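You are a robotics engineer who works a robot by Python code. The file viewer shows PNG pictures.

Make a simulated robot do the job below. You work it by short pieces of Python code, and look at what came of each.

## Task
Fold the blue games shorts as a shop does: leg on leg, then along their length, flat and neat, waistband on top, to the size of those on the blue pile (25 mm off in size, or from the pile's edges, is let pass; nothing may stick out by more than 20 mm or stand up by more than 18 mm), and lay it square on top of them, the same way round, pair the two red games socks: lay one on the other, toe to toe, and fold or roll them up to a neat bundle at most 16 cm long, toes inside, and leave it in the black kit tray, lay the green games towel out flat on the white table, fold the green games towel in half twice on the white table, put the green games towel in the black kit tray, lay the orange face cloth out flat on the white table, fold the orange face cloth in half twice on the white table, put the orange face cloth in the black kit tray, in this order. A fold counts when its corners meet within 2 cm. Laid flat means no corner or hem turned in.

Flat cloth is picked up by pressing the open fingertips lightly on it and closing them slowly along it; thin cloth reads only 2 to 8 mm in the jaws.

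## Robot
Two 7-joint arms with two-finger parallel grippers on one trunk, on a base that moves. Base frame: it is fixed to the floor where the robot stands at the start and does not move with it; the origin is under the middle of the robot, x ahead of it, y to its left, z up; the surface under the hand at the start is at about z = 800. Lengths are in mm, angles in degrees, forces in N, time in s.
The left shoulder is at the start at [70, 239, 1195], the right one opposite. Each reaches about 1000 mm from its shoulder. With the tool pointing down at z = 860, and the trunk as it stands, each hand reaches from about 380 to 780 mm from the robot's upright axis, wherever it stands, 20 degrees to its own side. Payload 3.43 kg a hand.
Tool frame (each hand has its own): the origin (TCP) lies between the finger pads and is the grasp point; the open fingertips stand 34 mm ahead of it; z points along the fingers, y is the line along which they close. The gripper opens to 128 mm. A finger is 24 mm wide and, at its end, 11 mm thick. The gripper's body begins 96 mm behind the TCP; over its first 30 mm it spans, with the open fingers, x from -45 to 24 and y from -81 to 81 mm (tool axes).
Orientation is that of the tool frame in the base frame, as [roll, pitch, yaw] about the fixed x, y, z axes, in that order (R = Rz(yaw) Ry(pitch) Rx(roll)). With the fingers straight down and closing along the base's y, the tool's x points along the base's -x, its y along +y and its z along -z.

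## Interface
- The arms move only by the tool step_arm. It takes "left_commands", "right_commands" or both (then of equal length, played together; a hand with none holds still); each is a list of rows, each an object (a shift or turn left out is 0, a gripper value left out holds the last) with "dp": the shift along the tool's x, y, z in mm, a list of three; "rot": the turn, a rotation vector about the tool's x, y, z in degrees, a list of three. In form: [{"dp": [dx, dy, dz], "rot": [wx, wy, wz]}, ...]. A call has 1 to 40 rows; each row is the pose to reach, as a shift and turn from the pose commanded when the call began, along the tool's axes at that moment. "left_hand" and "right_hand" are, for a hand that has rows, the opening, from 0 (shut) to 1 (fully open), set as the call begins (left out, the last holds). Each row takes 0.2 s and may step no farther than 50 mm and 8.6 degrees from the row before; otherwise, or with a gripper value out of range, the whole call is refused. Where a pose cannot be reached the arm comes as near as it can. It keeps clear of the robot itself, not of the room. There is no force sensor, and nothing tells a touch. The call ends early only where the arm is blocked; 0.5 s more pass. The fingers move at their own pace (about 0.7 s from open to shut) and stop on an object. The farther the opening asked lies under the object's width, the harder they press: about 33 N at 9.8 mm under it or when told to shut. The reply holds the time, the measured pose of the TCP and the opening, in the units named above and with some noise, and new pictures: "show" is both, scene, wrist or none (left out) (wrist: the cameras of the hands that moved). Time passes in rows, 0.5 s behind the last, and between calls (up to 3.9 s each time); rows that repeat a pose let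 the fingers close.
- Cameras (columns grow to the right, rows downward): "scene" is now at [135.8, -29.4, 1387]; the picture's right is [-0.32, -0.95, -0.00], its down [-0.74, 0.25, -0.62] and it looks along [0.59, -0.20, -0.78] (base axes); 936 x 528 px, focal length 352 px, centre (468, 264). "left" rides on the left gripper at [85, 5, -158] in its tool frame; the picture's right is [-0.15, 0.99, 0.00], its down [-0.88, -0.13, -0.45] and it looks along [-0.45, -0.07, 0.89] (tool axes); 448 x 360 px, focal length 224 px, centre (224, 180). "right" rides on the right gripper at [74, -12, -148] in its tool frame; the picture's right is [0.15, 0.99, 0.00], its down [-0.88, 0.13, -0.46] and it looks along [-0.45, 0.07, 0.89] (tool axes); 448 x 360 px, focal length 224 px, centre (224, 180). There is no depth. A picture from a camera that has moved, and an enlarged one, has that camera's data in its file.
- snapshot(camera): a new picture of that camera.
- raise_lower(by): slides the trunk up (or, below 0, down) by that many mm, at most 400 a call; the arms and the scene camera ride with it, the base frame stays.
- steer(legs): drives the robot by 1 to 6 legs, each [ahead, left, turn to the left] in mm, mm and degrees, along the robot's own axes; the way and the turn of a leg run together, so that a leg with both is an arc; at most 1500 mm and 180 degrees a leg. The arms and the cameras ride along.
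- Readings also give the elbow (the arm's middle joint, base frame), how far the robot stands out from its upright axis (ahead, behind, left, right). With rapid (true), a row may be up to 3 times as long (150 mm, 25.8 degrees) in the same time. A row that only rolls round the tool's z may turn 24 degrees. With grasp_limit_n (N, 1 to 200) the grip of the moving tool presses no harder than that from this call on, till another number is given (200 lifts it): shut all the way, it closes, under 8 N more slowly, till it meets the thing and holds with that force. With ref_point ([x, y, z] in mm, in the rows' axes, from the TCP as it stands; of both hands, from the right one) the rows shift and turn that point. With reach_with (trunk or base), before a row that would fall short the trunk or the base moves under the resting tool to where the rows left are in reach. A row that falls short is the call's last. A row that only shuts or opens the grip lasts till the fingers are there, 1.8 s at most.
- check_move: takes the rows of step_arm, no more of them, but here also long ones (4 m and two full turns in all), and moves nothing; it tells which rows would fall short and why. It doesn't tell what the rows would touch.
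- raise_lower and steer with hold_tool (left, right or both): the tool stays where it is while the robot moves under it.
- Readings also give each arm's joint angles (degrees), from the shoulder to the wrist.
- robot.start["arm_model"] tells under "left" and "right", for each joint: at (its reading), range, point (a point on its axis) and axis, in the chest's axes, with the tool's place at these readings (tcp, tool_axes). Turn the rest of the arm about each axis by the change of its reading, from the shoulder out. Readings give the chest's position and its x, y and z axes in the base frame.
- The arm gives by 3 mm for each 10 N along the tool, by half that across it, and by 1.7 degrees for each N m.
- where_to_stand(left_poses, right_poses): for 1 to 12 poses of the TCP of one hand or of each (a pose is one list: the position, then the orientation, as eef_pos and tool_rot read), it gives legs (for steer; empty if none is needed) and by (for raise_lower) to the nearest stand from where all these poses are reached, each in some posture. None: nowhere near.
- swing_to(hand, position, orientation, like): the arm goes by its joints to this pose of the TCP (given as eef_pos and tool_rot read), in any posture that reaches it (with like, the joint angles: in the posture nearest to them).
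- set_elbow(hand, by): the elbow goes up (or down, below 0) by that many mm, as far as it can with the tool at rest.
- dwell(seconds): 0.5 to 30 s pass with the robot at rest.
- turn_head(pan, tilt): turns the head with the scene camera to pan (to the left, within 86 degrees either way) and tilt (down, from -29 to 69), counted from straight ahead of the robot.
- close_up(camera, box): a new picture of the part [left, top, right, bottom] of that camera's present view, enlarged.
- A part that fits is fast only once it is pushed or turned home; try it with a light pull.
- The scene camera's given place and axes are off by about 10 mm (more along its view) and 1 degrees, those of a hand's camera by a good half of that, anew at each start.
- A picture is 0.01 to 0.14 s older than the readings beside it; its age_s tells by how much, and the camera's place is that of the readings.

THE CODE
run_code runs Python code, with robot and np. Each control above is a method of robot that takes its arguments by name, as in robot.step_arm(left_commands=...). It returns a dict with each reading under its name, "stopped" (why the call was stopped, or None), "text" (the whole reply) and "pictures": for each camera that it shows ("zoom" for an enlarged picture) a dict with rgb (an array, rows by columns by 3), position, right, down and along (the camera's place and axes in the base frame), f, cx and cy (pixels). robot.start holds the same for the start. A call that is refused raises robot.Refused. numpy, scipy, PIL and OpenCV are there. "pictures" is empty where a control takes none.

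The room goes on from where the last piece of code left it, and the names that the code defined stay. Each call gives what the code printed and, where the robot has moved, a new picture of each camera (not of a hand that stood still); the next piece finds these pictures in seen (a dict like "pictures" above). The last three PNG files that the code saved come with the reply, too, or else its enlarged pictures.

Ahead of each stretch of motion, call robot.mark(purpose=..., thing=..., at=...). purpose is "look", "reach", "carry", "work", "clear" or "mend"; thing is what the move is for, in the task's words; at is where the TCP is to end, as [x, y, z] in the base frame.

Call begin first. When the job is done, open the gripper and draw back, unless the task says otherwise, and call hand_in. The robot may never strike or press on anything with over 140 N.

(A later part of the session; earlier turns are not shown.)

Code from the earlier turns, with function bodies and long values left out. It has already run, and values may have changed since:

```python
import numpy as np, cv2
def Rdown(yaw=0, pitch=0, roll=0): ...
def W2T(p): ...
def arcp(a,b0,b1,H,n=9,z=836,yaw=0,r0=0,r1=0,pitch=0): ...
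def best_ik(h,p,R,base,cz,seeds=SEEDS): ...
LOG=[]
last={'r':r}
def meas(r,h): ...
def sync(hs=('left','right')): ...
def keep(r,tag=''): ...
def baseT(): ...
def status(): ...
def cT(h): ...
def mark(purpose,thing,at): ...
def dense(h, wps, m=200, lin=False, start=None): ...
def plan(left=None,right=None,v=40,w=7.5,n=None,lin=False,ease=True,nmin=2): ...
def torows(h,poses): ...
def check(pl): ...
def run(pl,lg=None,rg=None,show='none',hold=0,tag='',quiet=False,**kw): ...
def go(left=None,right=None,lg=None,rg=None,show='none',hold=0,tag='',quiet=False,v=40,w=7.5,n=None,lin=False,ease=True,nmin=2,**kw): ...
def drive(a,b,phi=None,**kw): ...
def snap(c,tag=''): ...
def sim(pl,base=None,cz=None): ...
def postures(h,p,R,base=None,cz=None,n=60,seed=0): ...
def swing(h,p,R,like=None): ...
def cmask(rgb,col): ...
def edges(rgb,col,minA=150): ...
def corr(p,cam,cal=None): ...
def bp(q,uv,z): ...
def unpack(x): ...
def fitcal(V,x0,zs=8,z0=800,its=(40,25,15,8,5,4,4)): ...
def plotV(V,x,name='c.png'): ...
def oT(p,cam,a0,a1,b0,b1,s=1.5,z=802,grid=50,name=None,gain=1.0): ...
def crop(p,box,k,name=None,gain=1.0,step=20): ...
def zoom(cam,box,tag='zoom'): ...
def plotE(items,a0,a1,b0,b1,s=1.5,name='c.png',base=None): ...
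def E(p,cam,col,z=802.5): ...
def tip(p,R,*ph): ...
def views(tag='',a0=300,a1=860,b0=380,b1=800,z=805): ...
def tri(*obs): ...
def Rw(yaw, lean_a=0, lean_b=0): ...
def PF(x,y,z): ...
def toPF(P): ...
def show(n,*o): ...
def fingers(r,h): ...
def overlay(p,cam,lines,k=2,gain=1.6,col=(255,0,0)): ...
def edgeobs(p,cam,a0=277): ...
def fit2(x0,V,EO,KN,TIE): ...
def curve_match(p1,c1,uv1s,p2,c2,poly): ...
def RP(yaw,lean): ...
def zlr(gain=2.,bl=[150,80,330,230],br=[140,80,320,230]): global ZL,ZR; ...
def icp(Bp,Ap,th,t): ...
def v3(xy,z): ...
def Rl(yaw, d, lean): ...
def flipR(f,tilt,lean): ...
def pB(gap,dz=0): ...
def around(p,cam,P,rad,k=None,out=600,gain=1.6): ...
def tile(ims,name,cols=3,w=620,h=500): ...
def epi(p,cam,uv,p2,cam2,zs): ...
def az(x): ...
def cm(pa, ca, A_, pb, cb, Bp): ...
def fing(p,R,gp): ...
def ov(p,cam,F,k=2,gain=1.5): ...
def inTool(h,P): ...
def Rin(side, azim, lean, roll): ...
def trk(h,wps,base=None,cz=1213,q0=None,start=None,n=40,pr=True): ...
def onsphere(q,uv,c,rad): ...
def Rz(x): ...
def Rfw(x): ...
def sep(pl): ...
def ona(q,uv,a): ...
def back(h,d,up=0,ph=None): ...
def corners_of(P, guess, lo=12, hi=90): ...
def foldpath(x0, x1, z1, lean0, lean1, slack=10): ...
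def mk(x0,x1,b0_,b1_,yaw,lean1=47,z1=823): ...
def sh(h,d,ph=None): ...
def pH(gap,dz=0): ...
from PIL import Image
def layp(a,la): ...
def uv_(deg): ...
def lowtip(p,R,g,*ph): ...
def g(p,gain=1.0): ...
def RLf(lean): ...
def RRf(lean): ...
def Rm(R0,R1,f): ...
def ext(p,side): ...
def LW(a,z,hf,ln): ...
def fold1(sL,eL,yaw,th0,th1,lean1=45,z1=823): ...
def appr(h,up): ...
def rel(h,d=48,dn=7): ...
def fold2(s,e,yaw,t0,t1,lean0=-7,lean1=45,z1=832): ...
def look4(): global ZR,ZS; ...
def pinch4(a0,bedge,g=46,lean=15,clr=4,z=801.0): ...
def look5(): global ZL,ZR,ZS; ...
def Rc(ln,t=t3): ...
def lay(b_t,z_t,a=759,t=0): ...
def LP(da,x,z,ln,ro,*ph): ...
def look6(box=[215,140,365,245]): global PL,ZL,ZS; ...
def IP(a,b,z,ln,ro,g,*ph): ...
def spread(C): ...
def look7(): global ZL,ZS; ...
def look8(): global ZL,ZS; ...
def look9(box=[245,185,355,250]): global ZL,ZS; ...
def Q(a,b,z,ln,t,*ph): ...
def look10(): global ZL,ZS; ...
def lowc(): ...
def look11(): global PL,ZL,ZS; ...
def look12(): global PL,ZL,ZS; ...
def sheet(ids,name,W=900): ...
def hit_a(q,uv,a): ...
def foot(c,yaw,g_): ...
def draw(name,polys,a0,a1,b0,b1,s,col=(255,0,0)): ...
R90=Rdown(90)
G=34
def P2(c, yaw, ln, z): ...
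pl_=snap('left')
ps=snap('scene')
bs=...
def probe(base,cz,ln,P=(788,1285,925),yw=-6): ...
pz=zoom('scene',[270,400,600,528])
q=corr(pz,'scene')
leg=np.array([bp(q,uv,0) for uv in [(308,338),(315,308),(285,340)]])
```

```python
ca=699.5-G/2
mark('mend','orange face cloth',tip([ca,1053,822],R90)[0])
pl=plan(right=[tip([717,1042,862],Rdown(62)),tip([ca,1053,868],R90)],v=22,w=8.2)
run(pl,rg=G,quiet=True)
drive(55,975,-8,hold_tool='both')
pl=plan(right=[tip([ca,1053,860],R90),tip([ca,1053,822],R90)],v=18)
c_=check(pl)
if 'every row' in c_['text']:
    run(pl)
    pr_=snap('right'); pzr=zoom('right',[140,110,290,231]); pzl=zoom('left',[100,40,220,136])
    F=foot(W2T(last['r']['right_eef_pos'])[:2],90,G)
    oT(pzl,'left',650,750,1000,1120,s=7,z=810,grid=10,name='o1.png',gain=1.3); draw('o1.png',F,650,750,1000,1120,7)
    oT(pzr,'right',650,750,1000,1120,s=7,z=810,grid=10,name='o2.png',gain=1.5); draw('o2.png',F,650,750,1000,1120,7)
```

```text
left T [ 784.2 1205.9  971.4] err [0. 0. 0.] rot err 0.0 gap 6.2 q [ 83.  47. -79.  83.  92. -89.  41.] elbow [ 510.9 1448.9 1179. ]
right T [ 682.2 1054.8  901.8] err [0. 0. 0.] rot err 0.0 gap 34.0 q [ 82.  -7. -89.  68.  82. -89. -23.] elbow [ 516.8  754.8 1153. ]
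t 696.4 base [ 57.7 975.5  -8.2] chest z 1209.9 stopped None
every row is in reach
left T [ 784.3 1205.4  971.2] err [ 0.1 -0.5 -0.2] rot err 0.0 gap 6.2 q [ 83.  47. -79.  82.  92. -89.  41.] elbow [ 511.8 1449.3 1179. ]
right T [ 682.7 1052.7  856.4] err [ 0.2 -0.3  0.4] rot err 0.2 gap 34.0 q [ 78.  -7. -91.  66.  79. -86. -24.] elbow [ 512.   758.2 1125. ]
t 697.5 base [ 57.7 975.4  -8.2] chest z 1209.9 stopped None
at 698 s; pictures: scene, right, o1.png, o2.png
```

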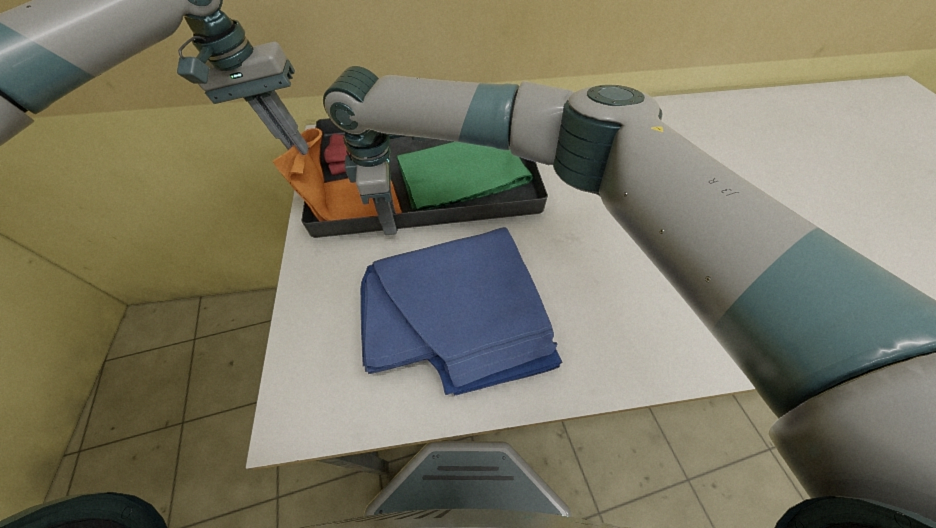

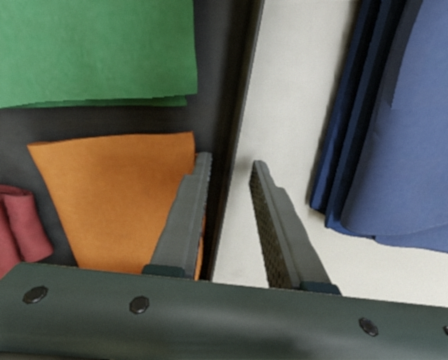

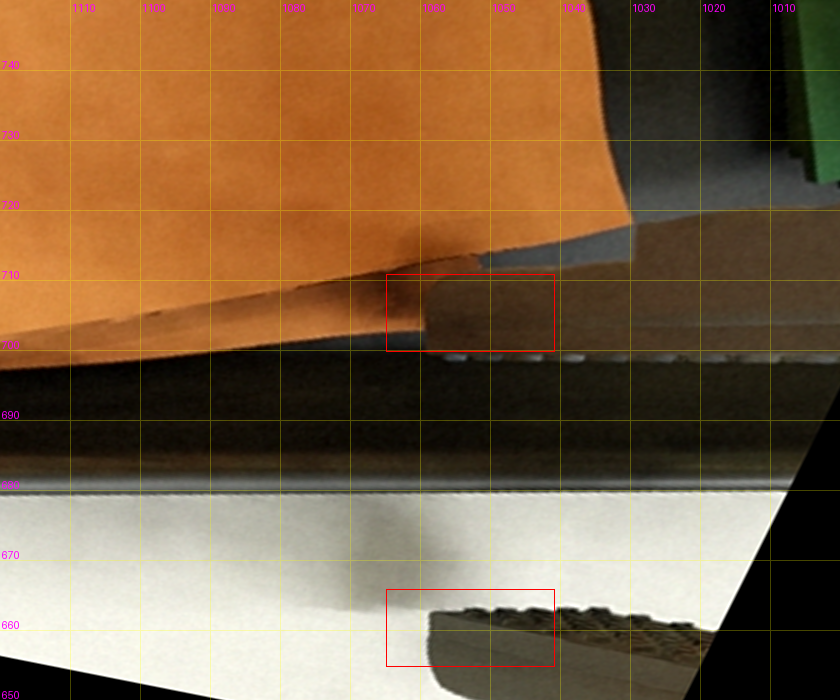

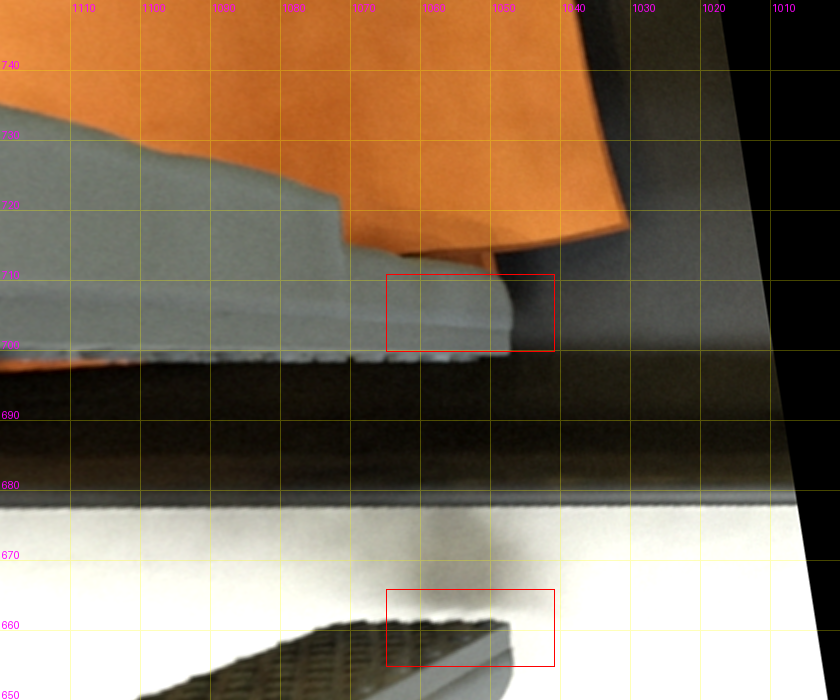

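```python
mark('mend','orange face cloth',Q(786,1279,925,-64,-6)[0])
run({'right':[tip([ca-0.5,1051.5,z],R90) for z in (815,809,807.2)]},quiet=True)
pl=plan(left=[Q(786,1238,942,-42,-4),Q(786,1279,925,-64,-6)],v=25,w=7)
c_=check(pl); sim(pl)
def look1():
    global pr_,pz,pzr
    pr_=snap('right'); pz=zoom('scene',[220,110,440,234]); pzr=zoom('right',[150,110,240,182])
    Image.fromarray(pz['rgb']).save('z.png')
    oT(pzr,'right',680,760,1000,1090,s=8,z=812,grid=10,name='o2.png',gain=1.6)
    oT(pr_,'right',660,900,980,1230,s=3.5,z=814,grid=20,name='ol.png',gain=1.5)
if 'every row' in c_['text']:
    run(pl,hold=1); look1()
```

```text
every row is in reach
left ik err 0.4 q end [ 64.  48. -59.  38. 134. -97. -11.]
clear [ 81.1 290.6]
left T [ 789.7 1309.3  940.2] err [ 0.5 -0.1  0.3] rot err 0.1 gap 5.4 q [ 63.  49. -56.  42. 132. -96.  -9.] elbow [ 474.2 1469.7 1088. ]
right T [ 681.7 1051.3  842. ] err [-0.3 -0.2  0.8] rot err 0.2 gap 34.0 q [ 77.  -7. -91.  66.  78. -85. -24.] elbow [ 510.2  757.4 1116. ]
t 701.4 base [ 57.7 975.4  -8.2] chest z 1209.9 stopped None
at 701 s; pictures: scene, right, left, z.png, o2.png, ol.png
```

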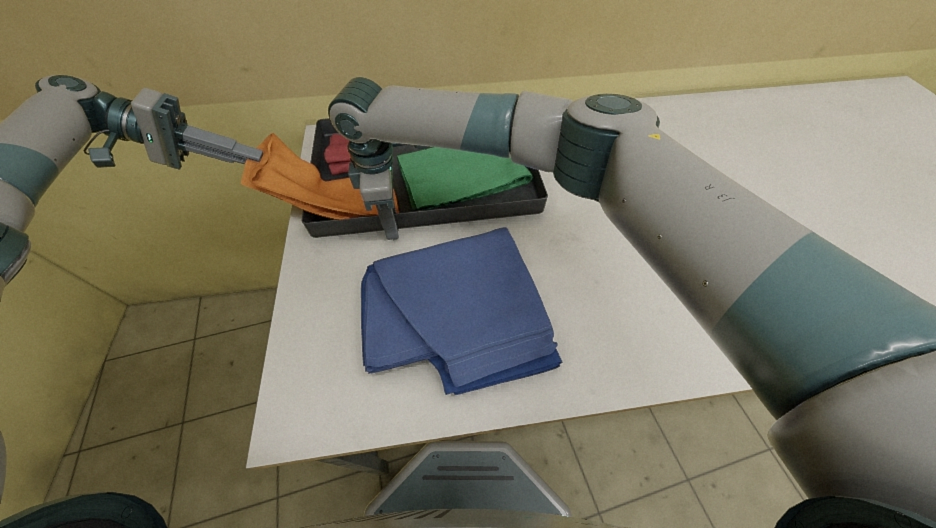

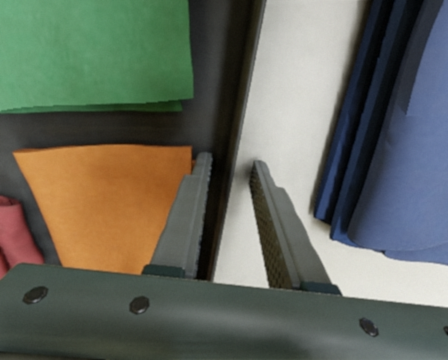

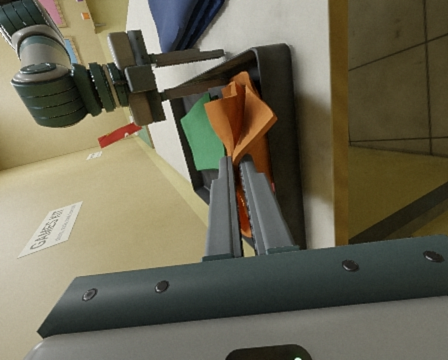

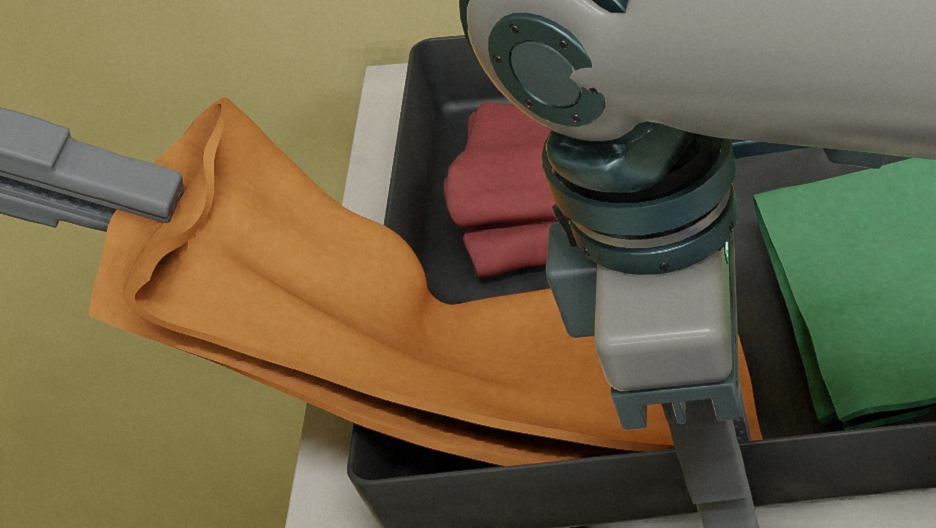

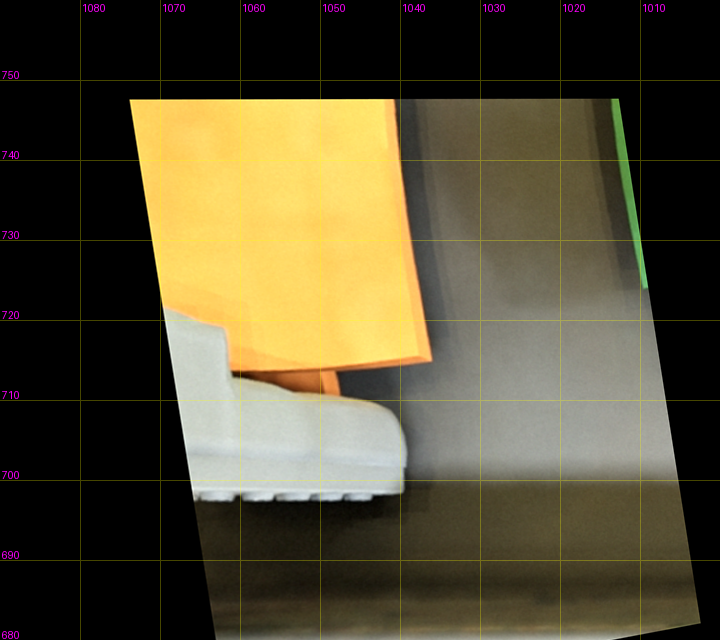

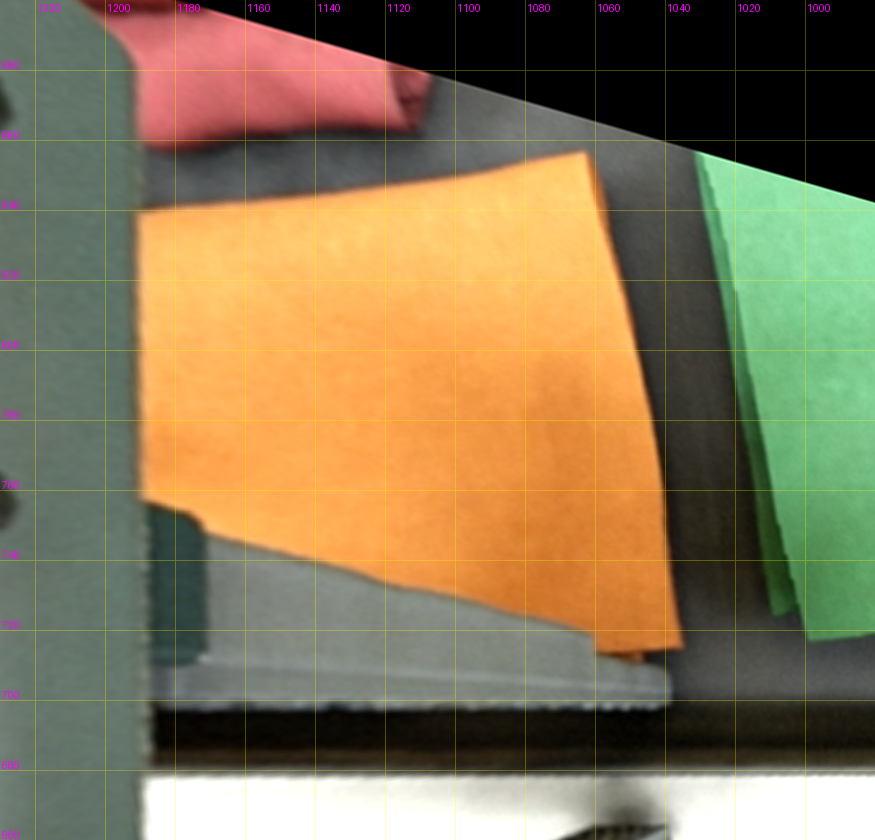

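```python
pl=plan(left=[Q(785,1286,927,-67,-6)],n=3)
c_=check(pl)
if 'every row' in c_['text']:
    run(pl,hold=1); look1()
```

```text
every row is in reach
left T [ 788.6 1316.8  940.4] err [ 0.4 -0.3  0.1] rot err 0.2 gap 5.4 q [ 62.  48. -55.  38. 134. -99. -11.] elbow [ 479.3 1463.3 1085. ]
right T [ 681.8 1051.4  842. ] err [-0.2 -0.1  0.8] rot err 0.2 gap 34.0 q [ 77.  -7. -91.  66.  78. -85. -24.] elbow [ 510.2  757.4 1116. ]
t 703.1 base [ 57.7 975.4  -8.2] chest z 1209.9 stopped None
at 703 s; pictures: scene, left, z.png, o2.png, ol.png
```

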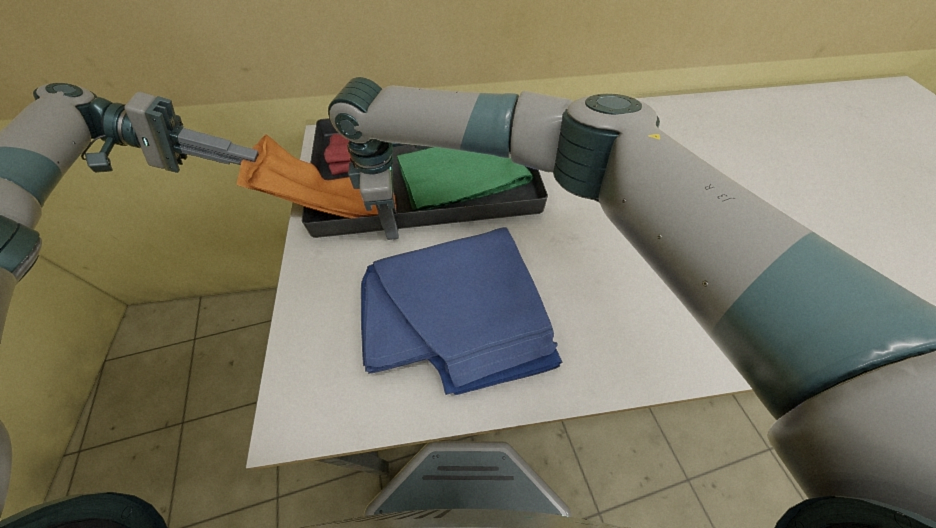

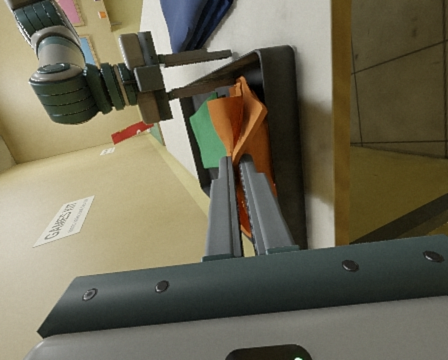

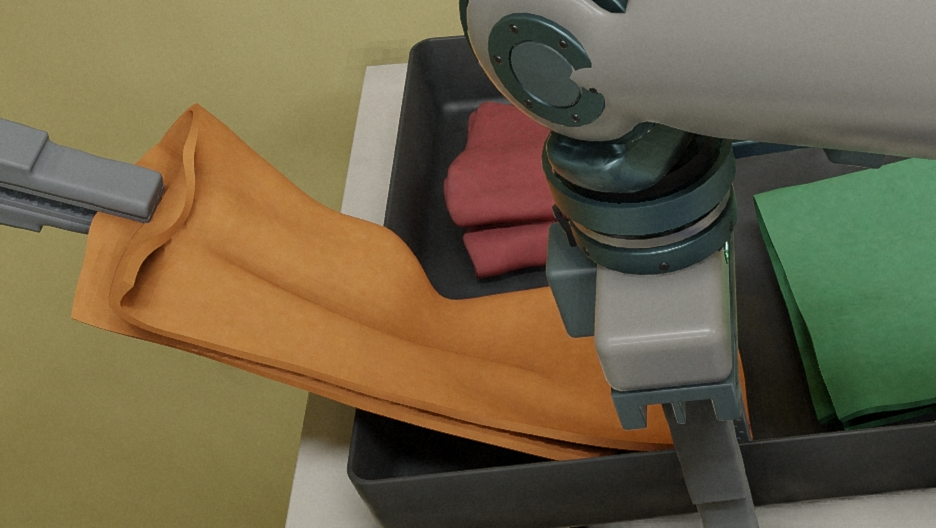

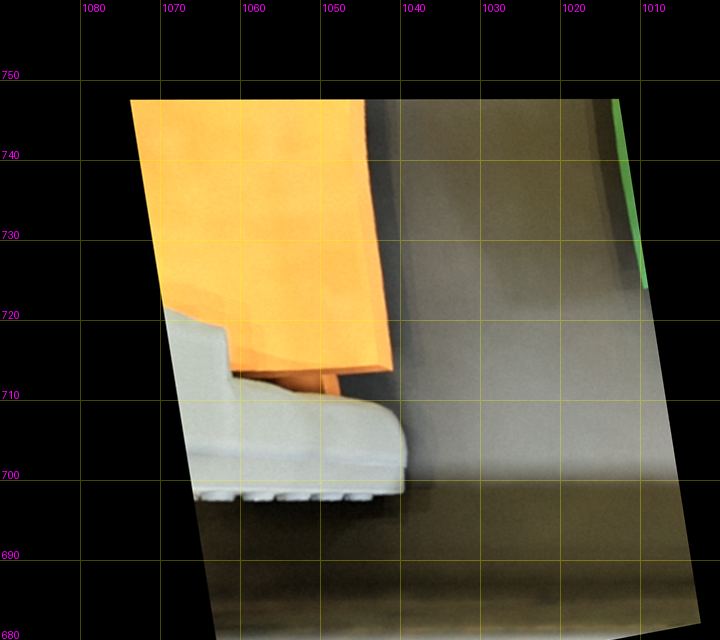

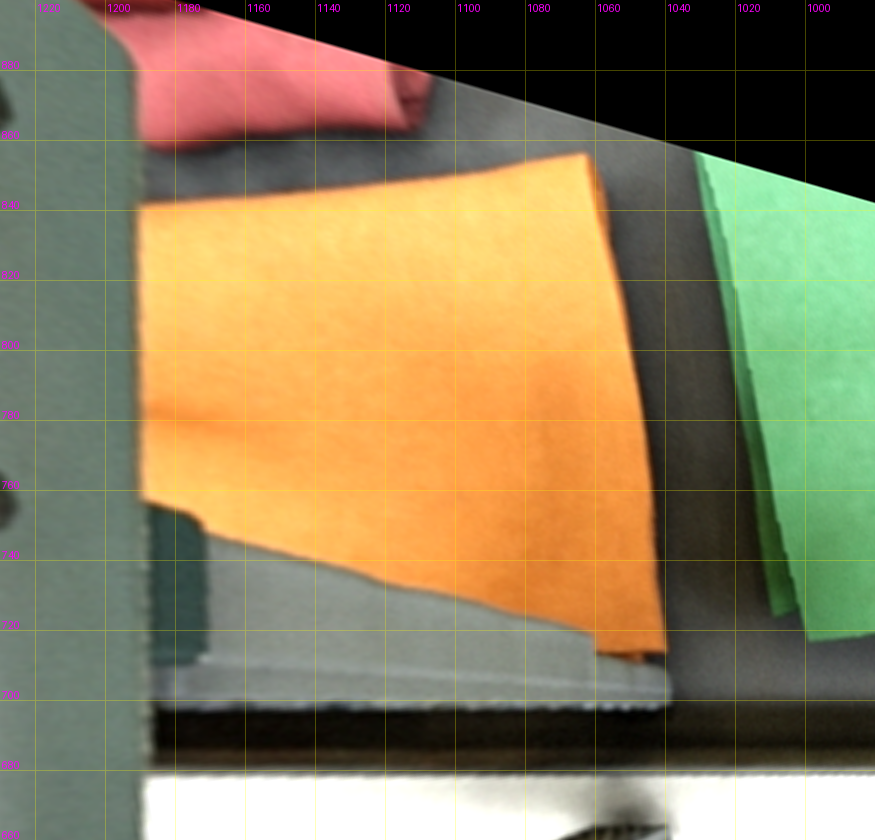

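```python
mark('mend','orange face cloth',Q(781,1198,926,-64,-4)[0])
pl=plan(left=[Q(784,1245,926,-67,-6),Q(781,1198,926,-64,-4)],n=8)
c_=check(pl); sim(pl)
if 'every row' in c_['text']:
    run(pl,hold=1); look1()
```

```text
every row is in reach
left ik err 0.4 q end [ 59.  50. -56.  58. 133. -83.   1.]
clear [ 94.1 291.3]
left T [ 782.6 1227.9  940.9] err [-0.5 -0.6 -0. ] rot err 0.4 gap 5.4 q [ 59.  51. -57.  61. 134. -81.   1.] elbow [ 459.  1481.6 1075. ]
right T [ 681.8 1051.4  842. ] err [-0.2 -0.1  0.8] rot err 0.2 gap 34.0 q [ 77.  -7. -91.  66.  78. -85. -24.] elbow [ 510.2  757.4 1116. ]
t 705.3 base [ 57.7 975.4  -8.2] chest z 1209.4 stopped None
at 705 s; pictures: scene, left, z.png, o2.png, ol.png
```

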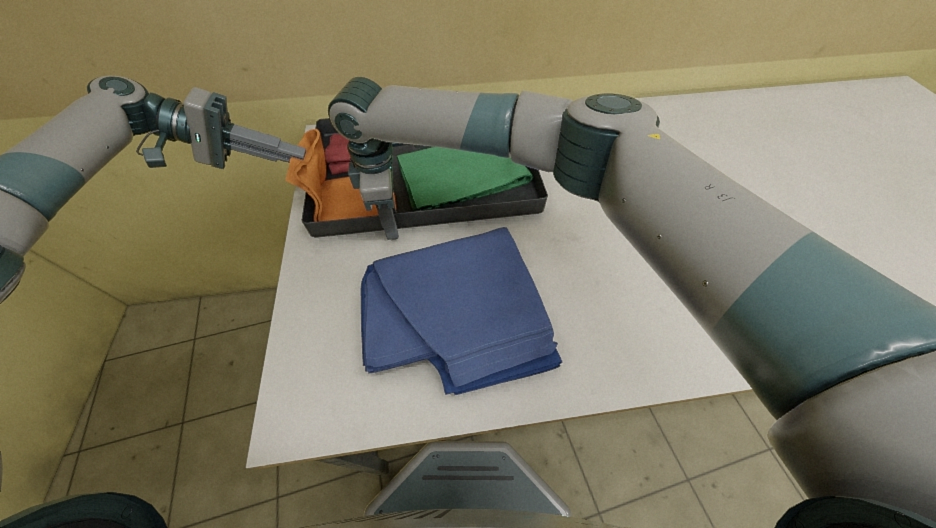

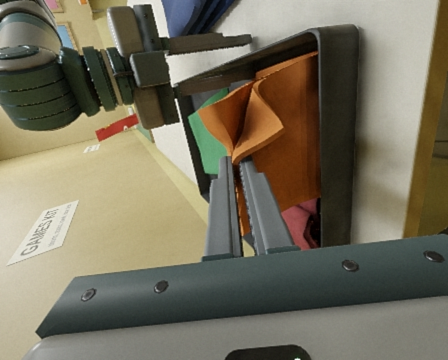

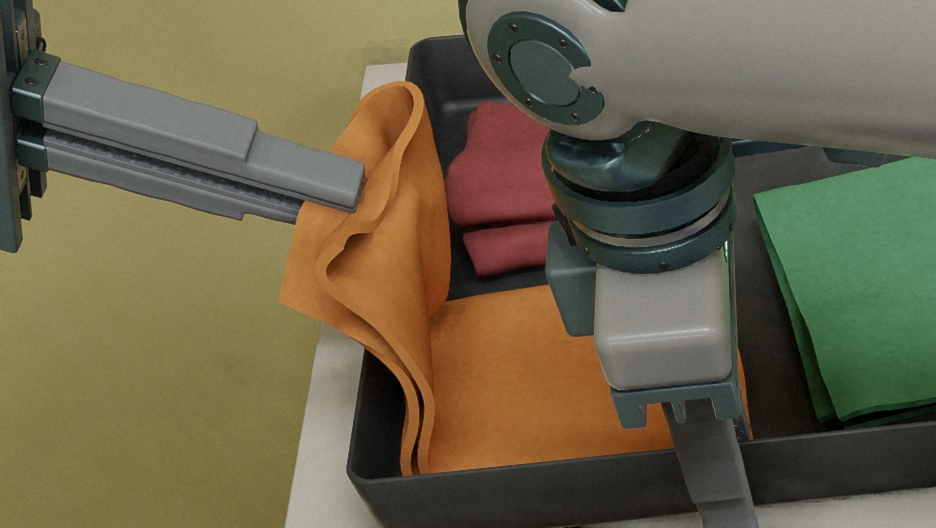

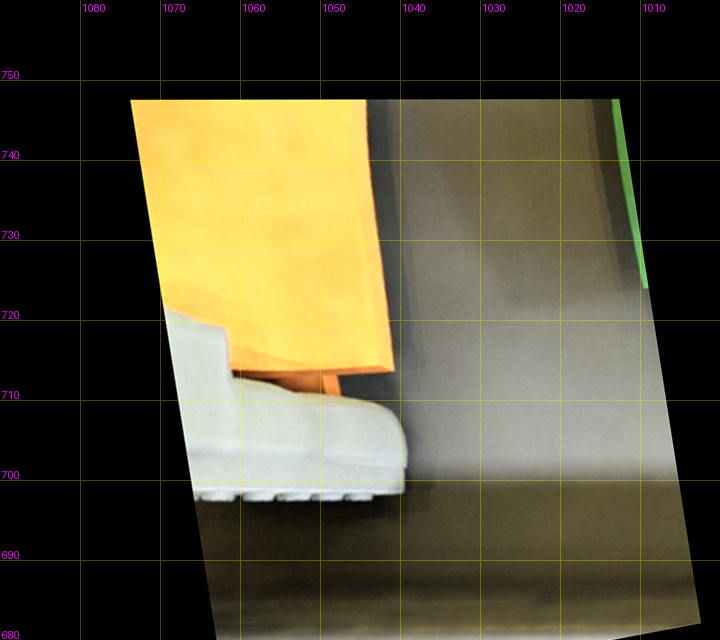

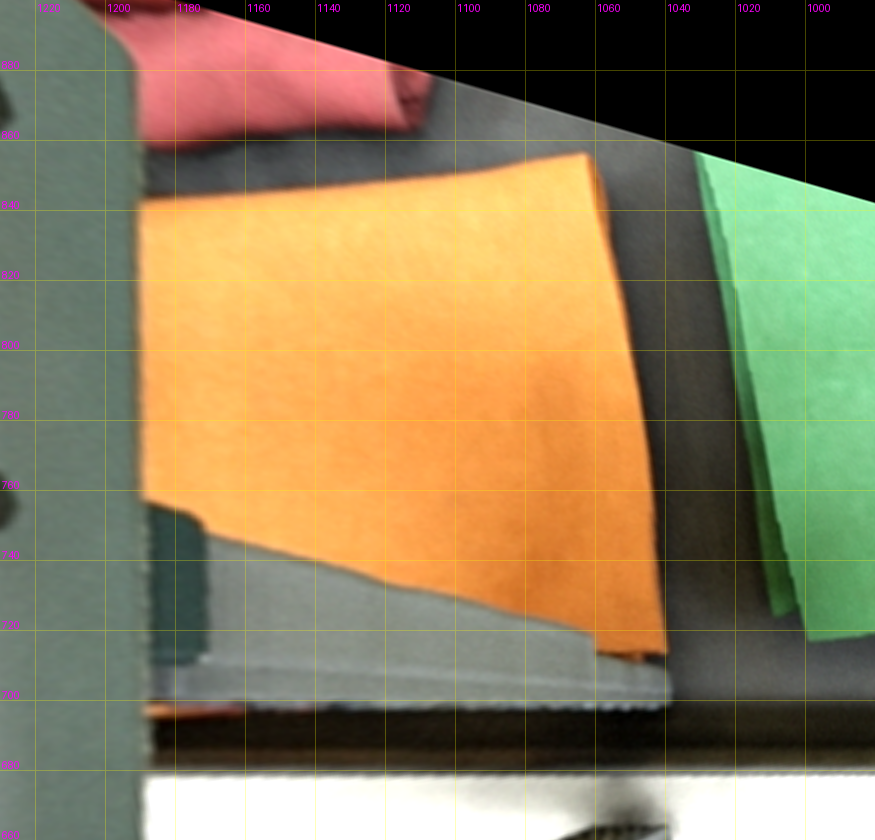

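```python
mark('clear','orange face cloth',tip([697,935,905],R90)[0])
run({'right':[tip([ca-1,1051.5,z],R90) for z in (811,820,840,862)]},quiet=True)
pl=plan(right=[tip([688,1020,888],R90),tip([697,935,905],R90)],v=35)
c_=check(pl)
if 'every row' in c_['text']:
    run(pl,rg=90,grasp_limit_n=30)
    pr_=snap('right'); pzr=zoom('right',[150,160,300,281]); pz=zoom('scene',[260,120,440,222])
    Image.fromarray(pz['rgb']).save('z.png')
    oT(pzr,'right',670,770,1000,1150,s=6,z=812,grid=10,name='o2.png',gain=1.6)
    Image.fromarray(pzr['rgb']).resize((896,720),Image.BICUBIC).save('h.png')
```

```text
every row is in reach
left T [ 783.2 1228.1  941.4] err [ 0.  -0.3  0.5] rot err 0.2 gap 5.4 q [ 59.  51. -57.  61. 134. -81.   1.] elbow [ 458.9 1481.5 1077. ]
right T [697.1 934.9 939. ] err [ 0.1 -0.1 -0. ] rot err 0.4 gap 90.5 q [ 85.   8. -87.  79.  84. -91. -27.] elbow [ 511.3  647.2 1173. ]
t 708.3 base [ 57.7 975.4  -8.2] chest z 1210.8 stopped None
at 708 s; pictures: scene, right, z.png, o2.png, h.png
```

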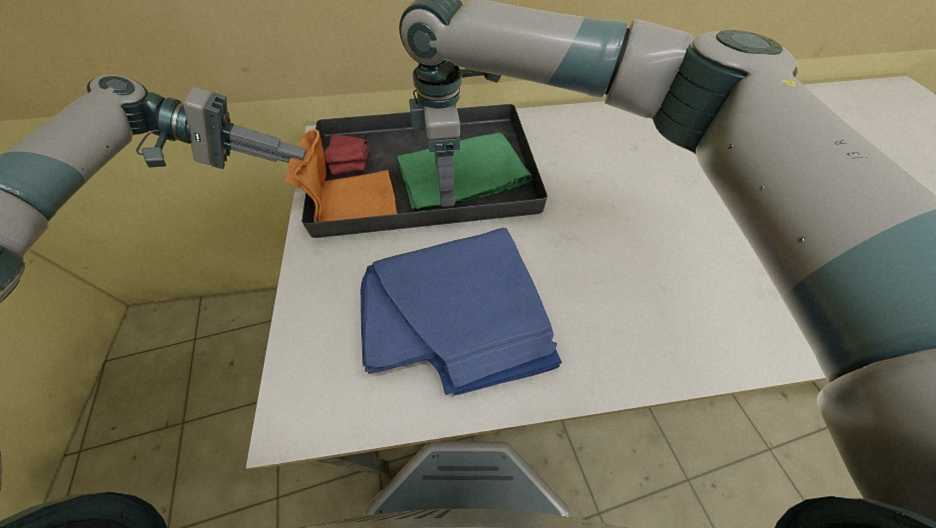

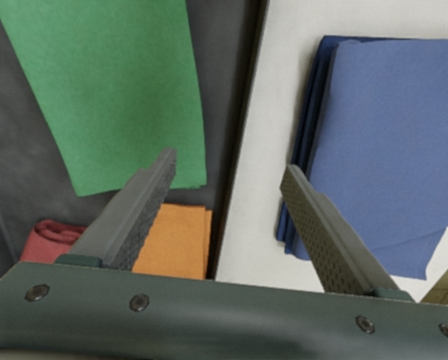

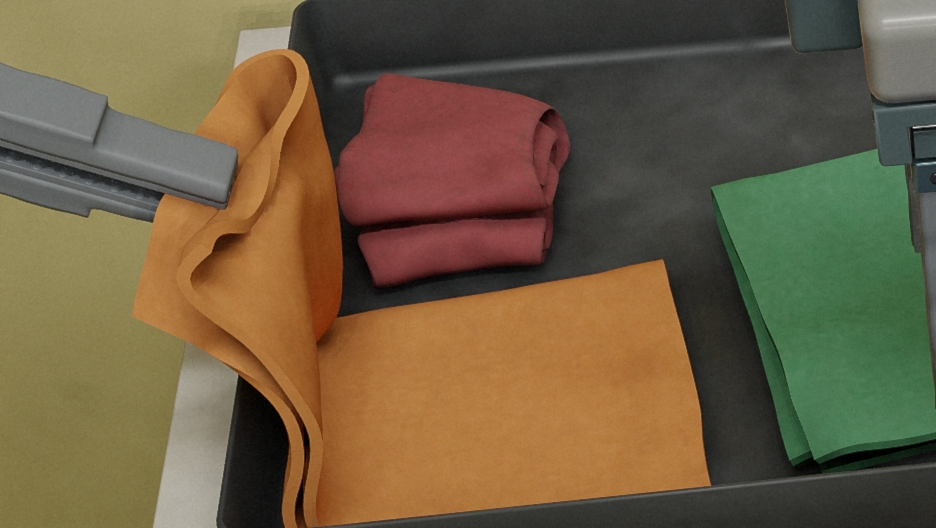

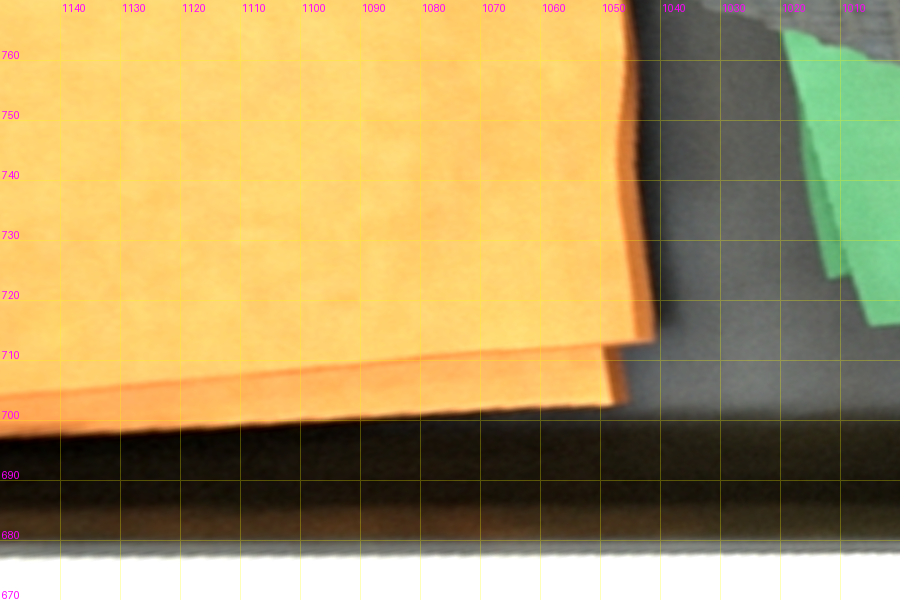

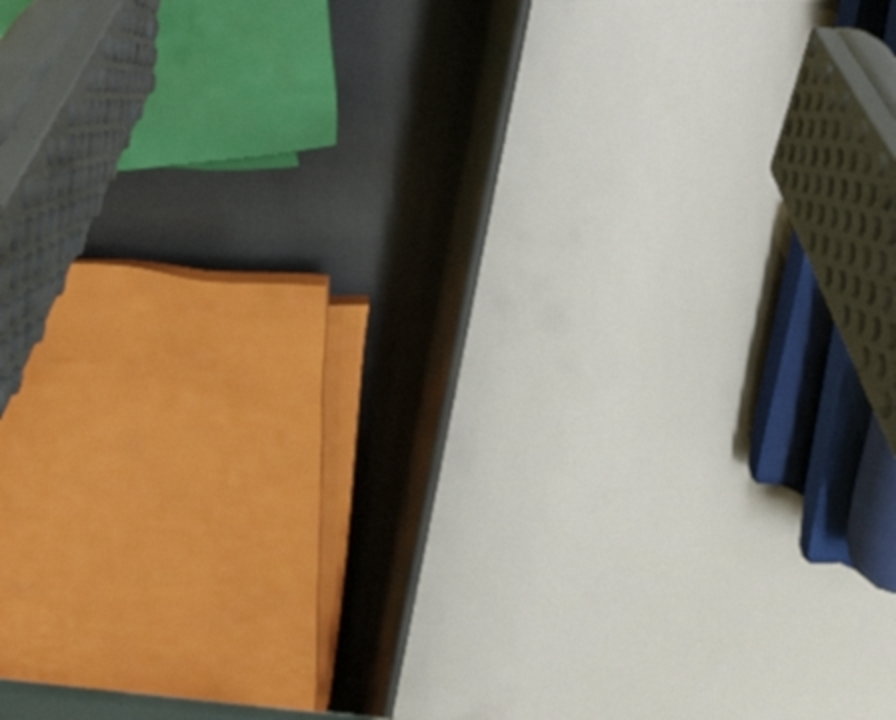

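```python
mark('work','orange face cloth',Q(769,1090,868,-15,3)[0])
pl=plan(left=[Q(778,1160,922,-56,-2),Q(773,1119,900,-38,1),Q(769,1090,868,-15,3)],v=22,w=6)
c_=check(pl); sim(pl)
def look2():
    global pr_,pz,pzr,pl_,pzl
    pr_=snap('right'); pl_=snap('left'); pzr=zoom('right',[130,160,280,281]); pz=zoom('scene',[280,140,430,225])
    Image.fromarray(pz['rgb']).save('z.png')
    oT(pl_,'left',660,900,1000,1240,s=3.5,z=820,grid=20,name='ol.png',gain=1.3)
    Image.fromarray(np.hstack([pzr['rgb'],pl_['rgb']])).resize((1792,720),Image.BICUBIC).save('h.png')
if 'every row' in c_['text']:
    run(pl,hold=1); look2()
```

```text
every row is in reach
left ik err 0.1 q end [ 78.  40. -83.  84.  90. -76.  54.]
clear [ 61.3 348.9]
left T [ 768.2 1097.7  901.2] err [-0.3 -1.1  0.4] rot err 0.3 gap 4.9 q [ 79.  41. -84.  86.  90. -76.  55.] elbow [ 532.  1409.1 1147. ]
right T [697.1 934.9 938.9] err [ 0.1 -0.1 -0.1] rot err 0.3 gap 90.5 q [ 85.   7. -87.  79.  84. -92. -27.] elbow [ 511.8  648.5 1173. ]
t 711.3 base [ 57.7 975.4  -8.2] chest z 1209.7 stopped None
at 711 s; pictures: scene, left, z.png, ol.png, h.png
```

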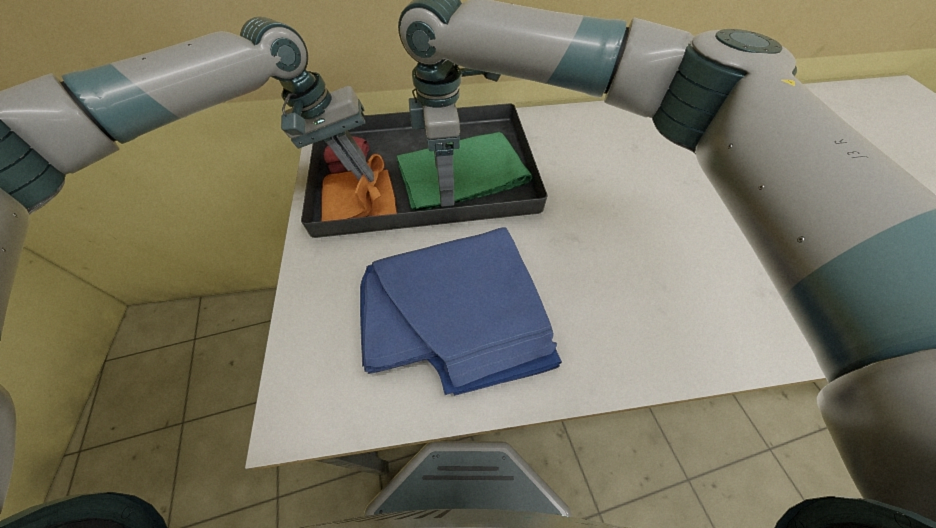

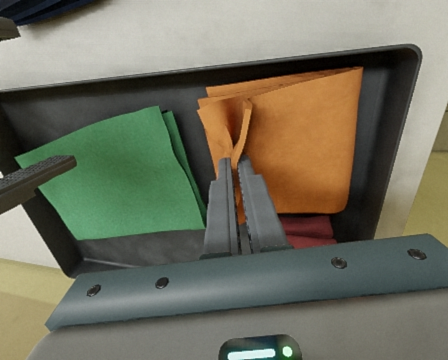

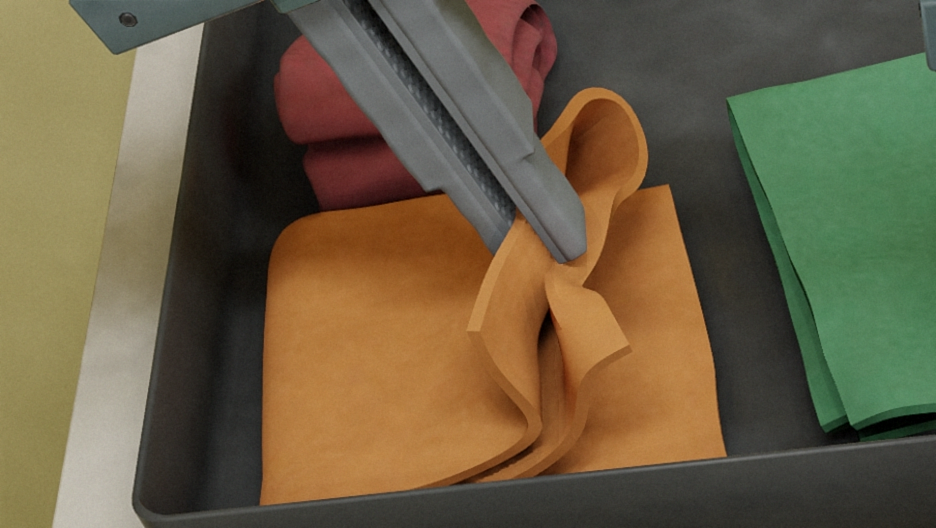

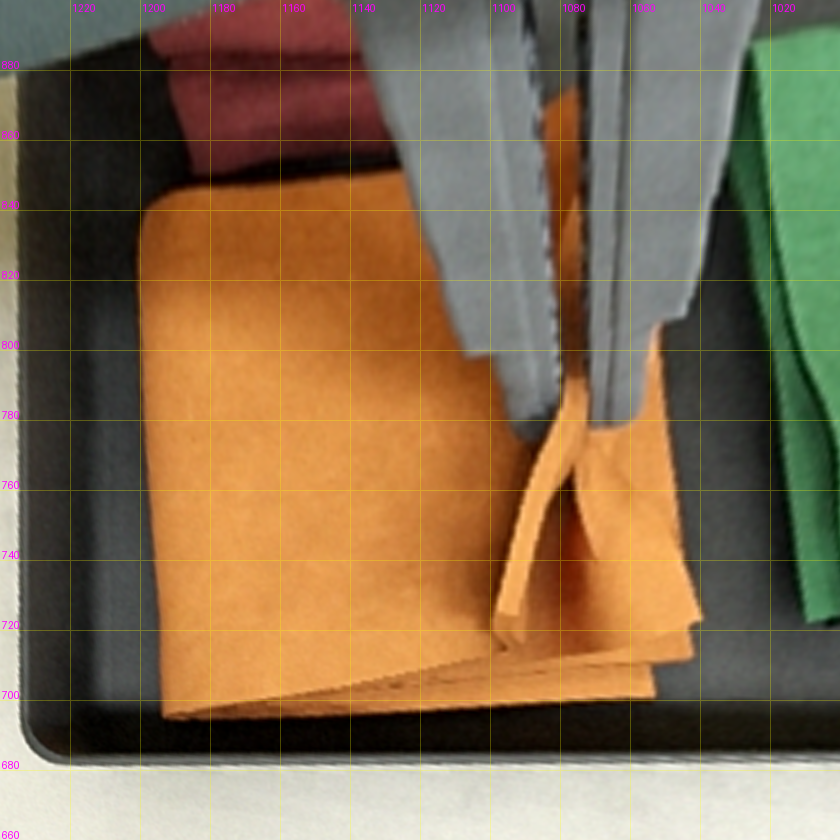

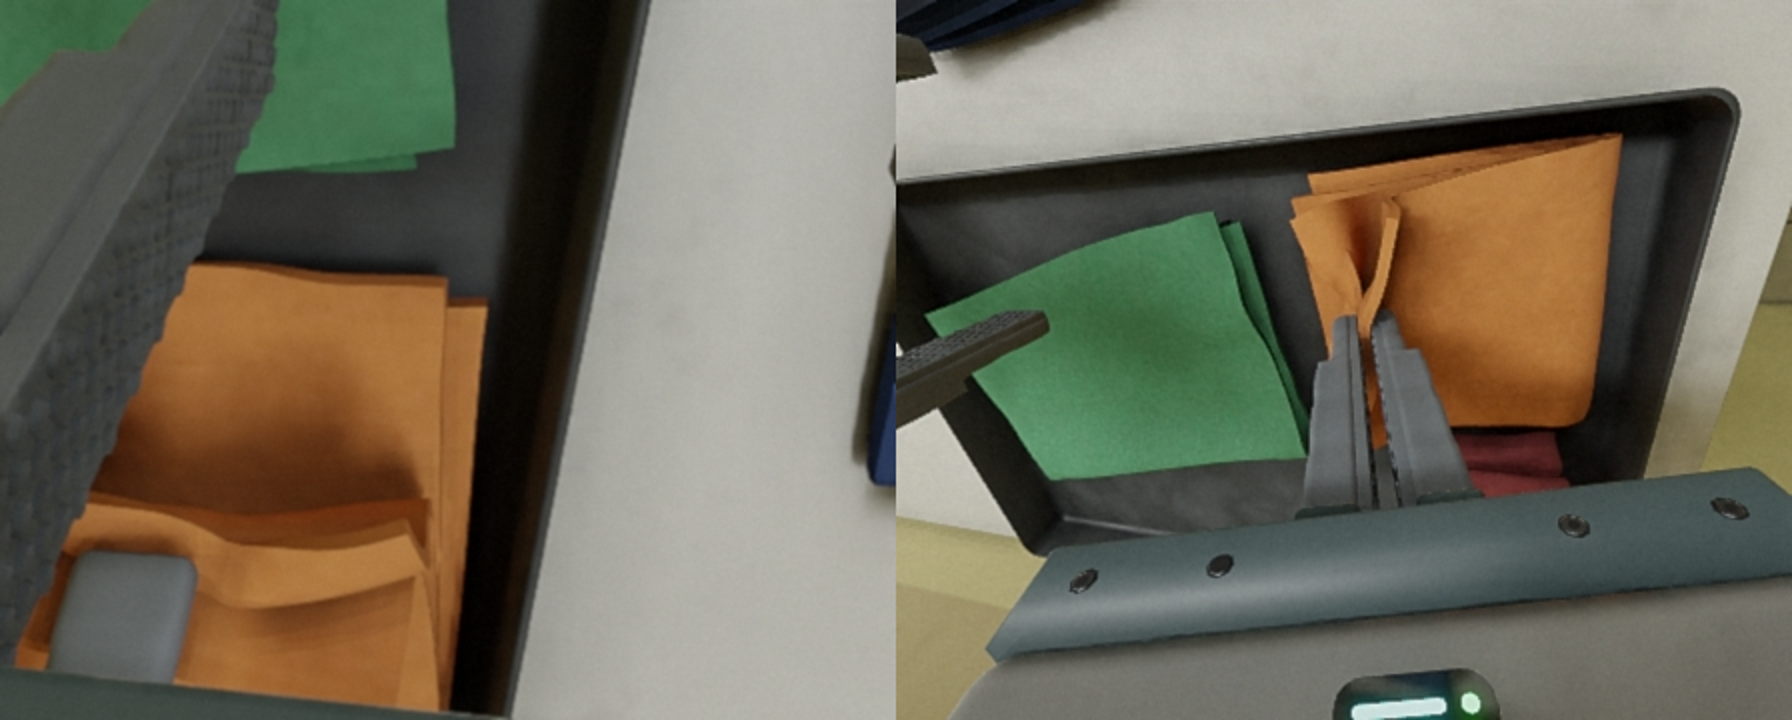

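```python
qz=corr(pz,'scene')
pzl=zoom('left',[185,70,305,166]); Image.fromarray(pzl['rgb']).resize((1344,1080),Image.BICUBIC).save('h.png')
for nm,pts,aa in (('L4',[(474,333),(488,365),(510,392),(531,412),(534,433),(510,457),(462,481),(430,489)],[714,713,712,711,710,709,707,705]),
                  ('L3',[(630,349),(602,362),(584,385),(582,420),(566,450),(536,472),(510,480)],[717,715,713,712,711,710,709])):
    P=np.array([hit_a(qz,uv,a) for uv,a in zip(pts,aa)]); L=np.linalg.norm(np.diff(P,axis=0),axis=1).sum()
    print(nm,'\n',P,'len %.1f'%L,'lands at b %.1f'%(P[-1,1]-L))
pl2=LOG[[i for i,e in enumerate(LOG) if e['p'] is pl_][0]]['p']
print('L4 corner',tri((pz,'scene',(474,333)),(pl_,'left',(249.5,103))))
print('L3 corner',tri((pz,'scene',(630,349)),(pl_,'left',(197,109.5)),(pzr,'right',(213,250))))
print(corr(pl_,'left')['position'])
```

```text
L4 
 [[ 714.  1107.1  885.8]
 [ 713.  1106.2  872.5]
 [ 712.  1102.2  860.7]
 [ 711.  1097.6  851.8]
 [ 710.  1098.7  843. ]
 [ 709.  1108.7  833.9]
 [ 707.  1126.1  826.8]
 [ 705.  1136.5  826.7]] len 87.9 lands at b 1048.6
L3 
 [[ 717.  1062.2  869.6]
 [ 715.  1071.6  867.1]
 [ 713.  1078.9  859.6]
 [ 712.  1082.8  844.7]
 [ 711.  1090.8  832.4]
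 [ 710.  1102.5  824.3]
 [ 709.  1111.4  822.8]] len 74.1 lands at b 1037.3
L4 corner (array([ 708.3, 1107.1,  890.2]), np.float64(1.6494425665359729))
L3 corner (array([ 712.9, 1060.4,  870.6]), np.float64(3.153095159278412))
[ 681.1 1135.1 1052.1]
at 711 s; pictures: h.png
```

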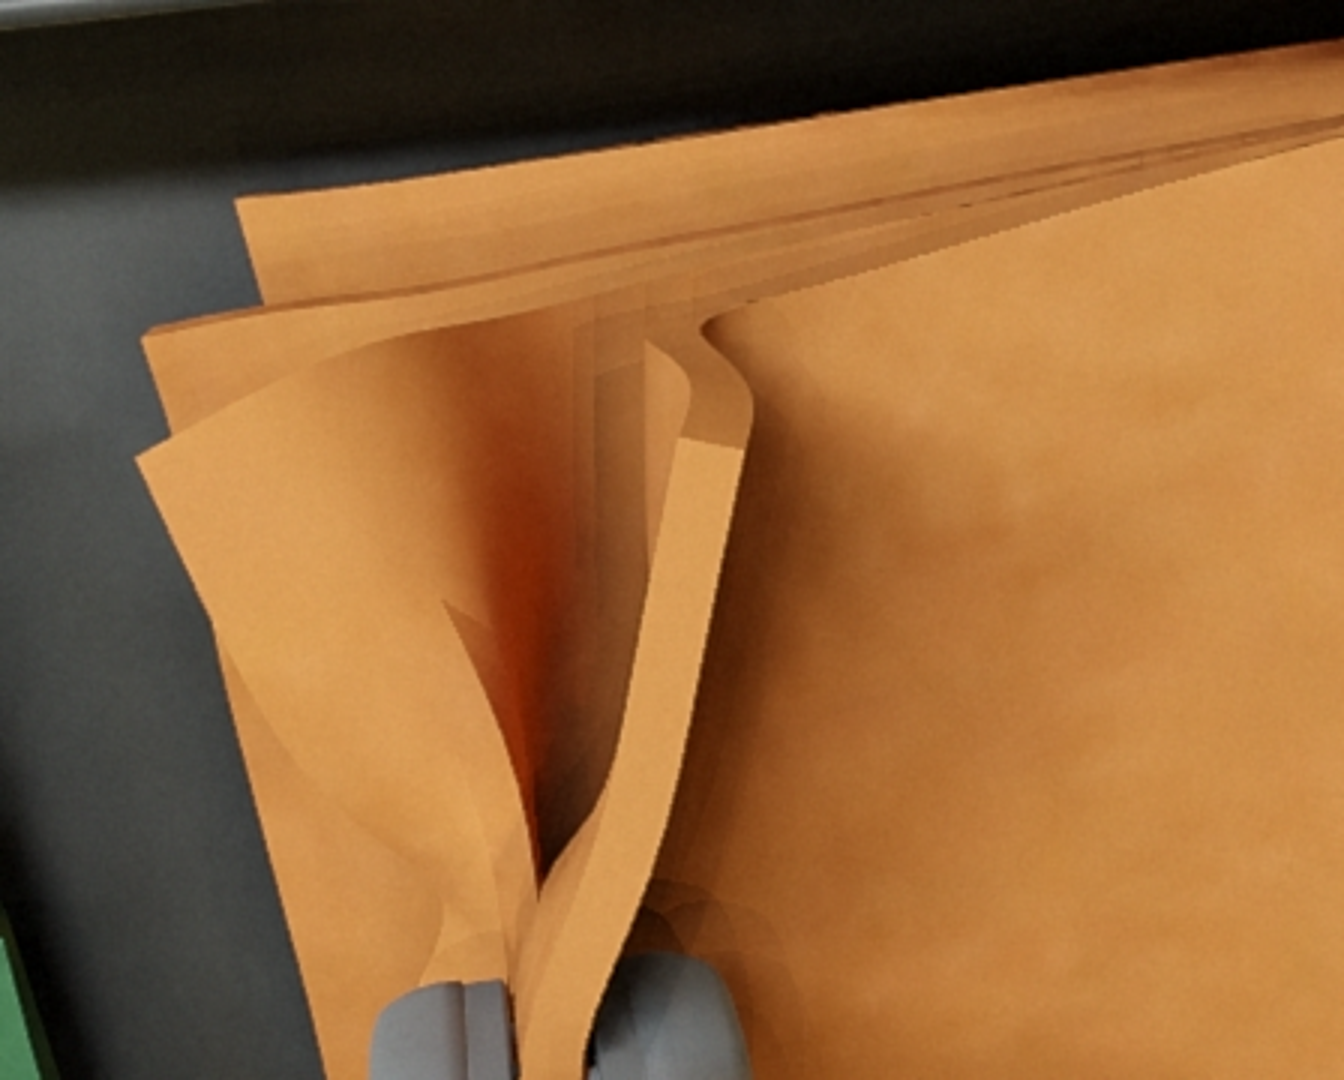

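```python
mark('work','orange face cloth',Q(757,1092,868,-12,-1)[0])
pl=plan(left=[Q(764,1114,902,-20,1),Q(754,1110,901,-20,-2),Q(757,1092,868,-12,-1)],n=9)
c_=check(pl); sim(pl)
if 'every row' in c_['text']:
    run(pl,hold=1); look2()
```

```text
every row is in reach
left ik err 0.5 q end [ 79.  40. -85.  86.  89. -78.  52.]
clear [ 51.  348.4]
left T [ 757.8 1097.6  901.4] err [ 0.6 -1.5  0.1] rot err 0.1 gap 4.9 q [ 79.  40. -84.  87.  89. -79.  53.] elbow [ 535.4 1404.  1148. ]
right T [697.1 934.9 939. ] err [ 0.1 -0.1 -0. ] rot err 0.3 gap 90.5 q [ 85.   7. -87.  79.  84. -92. -27.] elbow [ 511.8  648.5 1173. ]
t 713.9 base [ 57.7 975.4  -8.2] chest z 1209.7 stopped None
at 714 s; pictures: scene, left, z.png, ol.png, h.png
```

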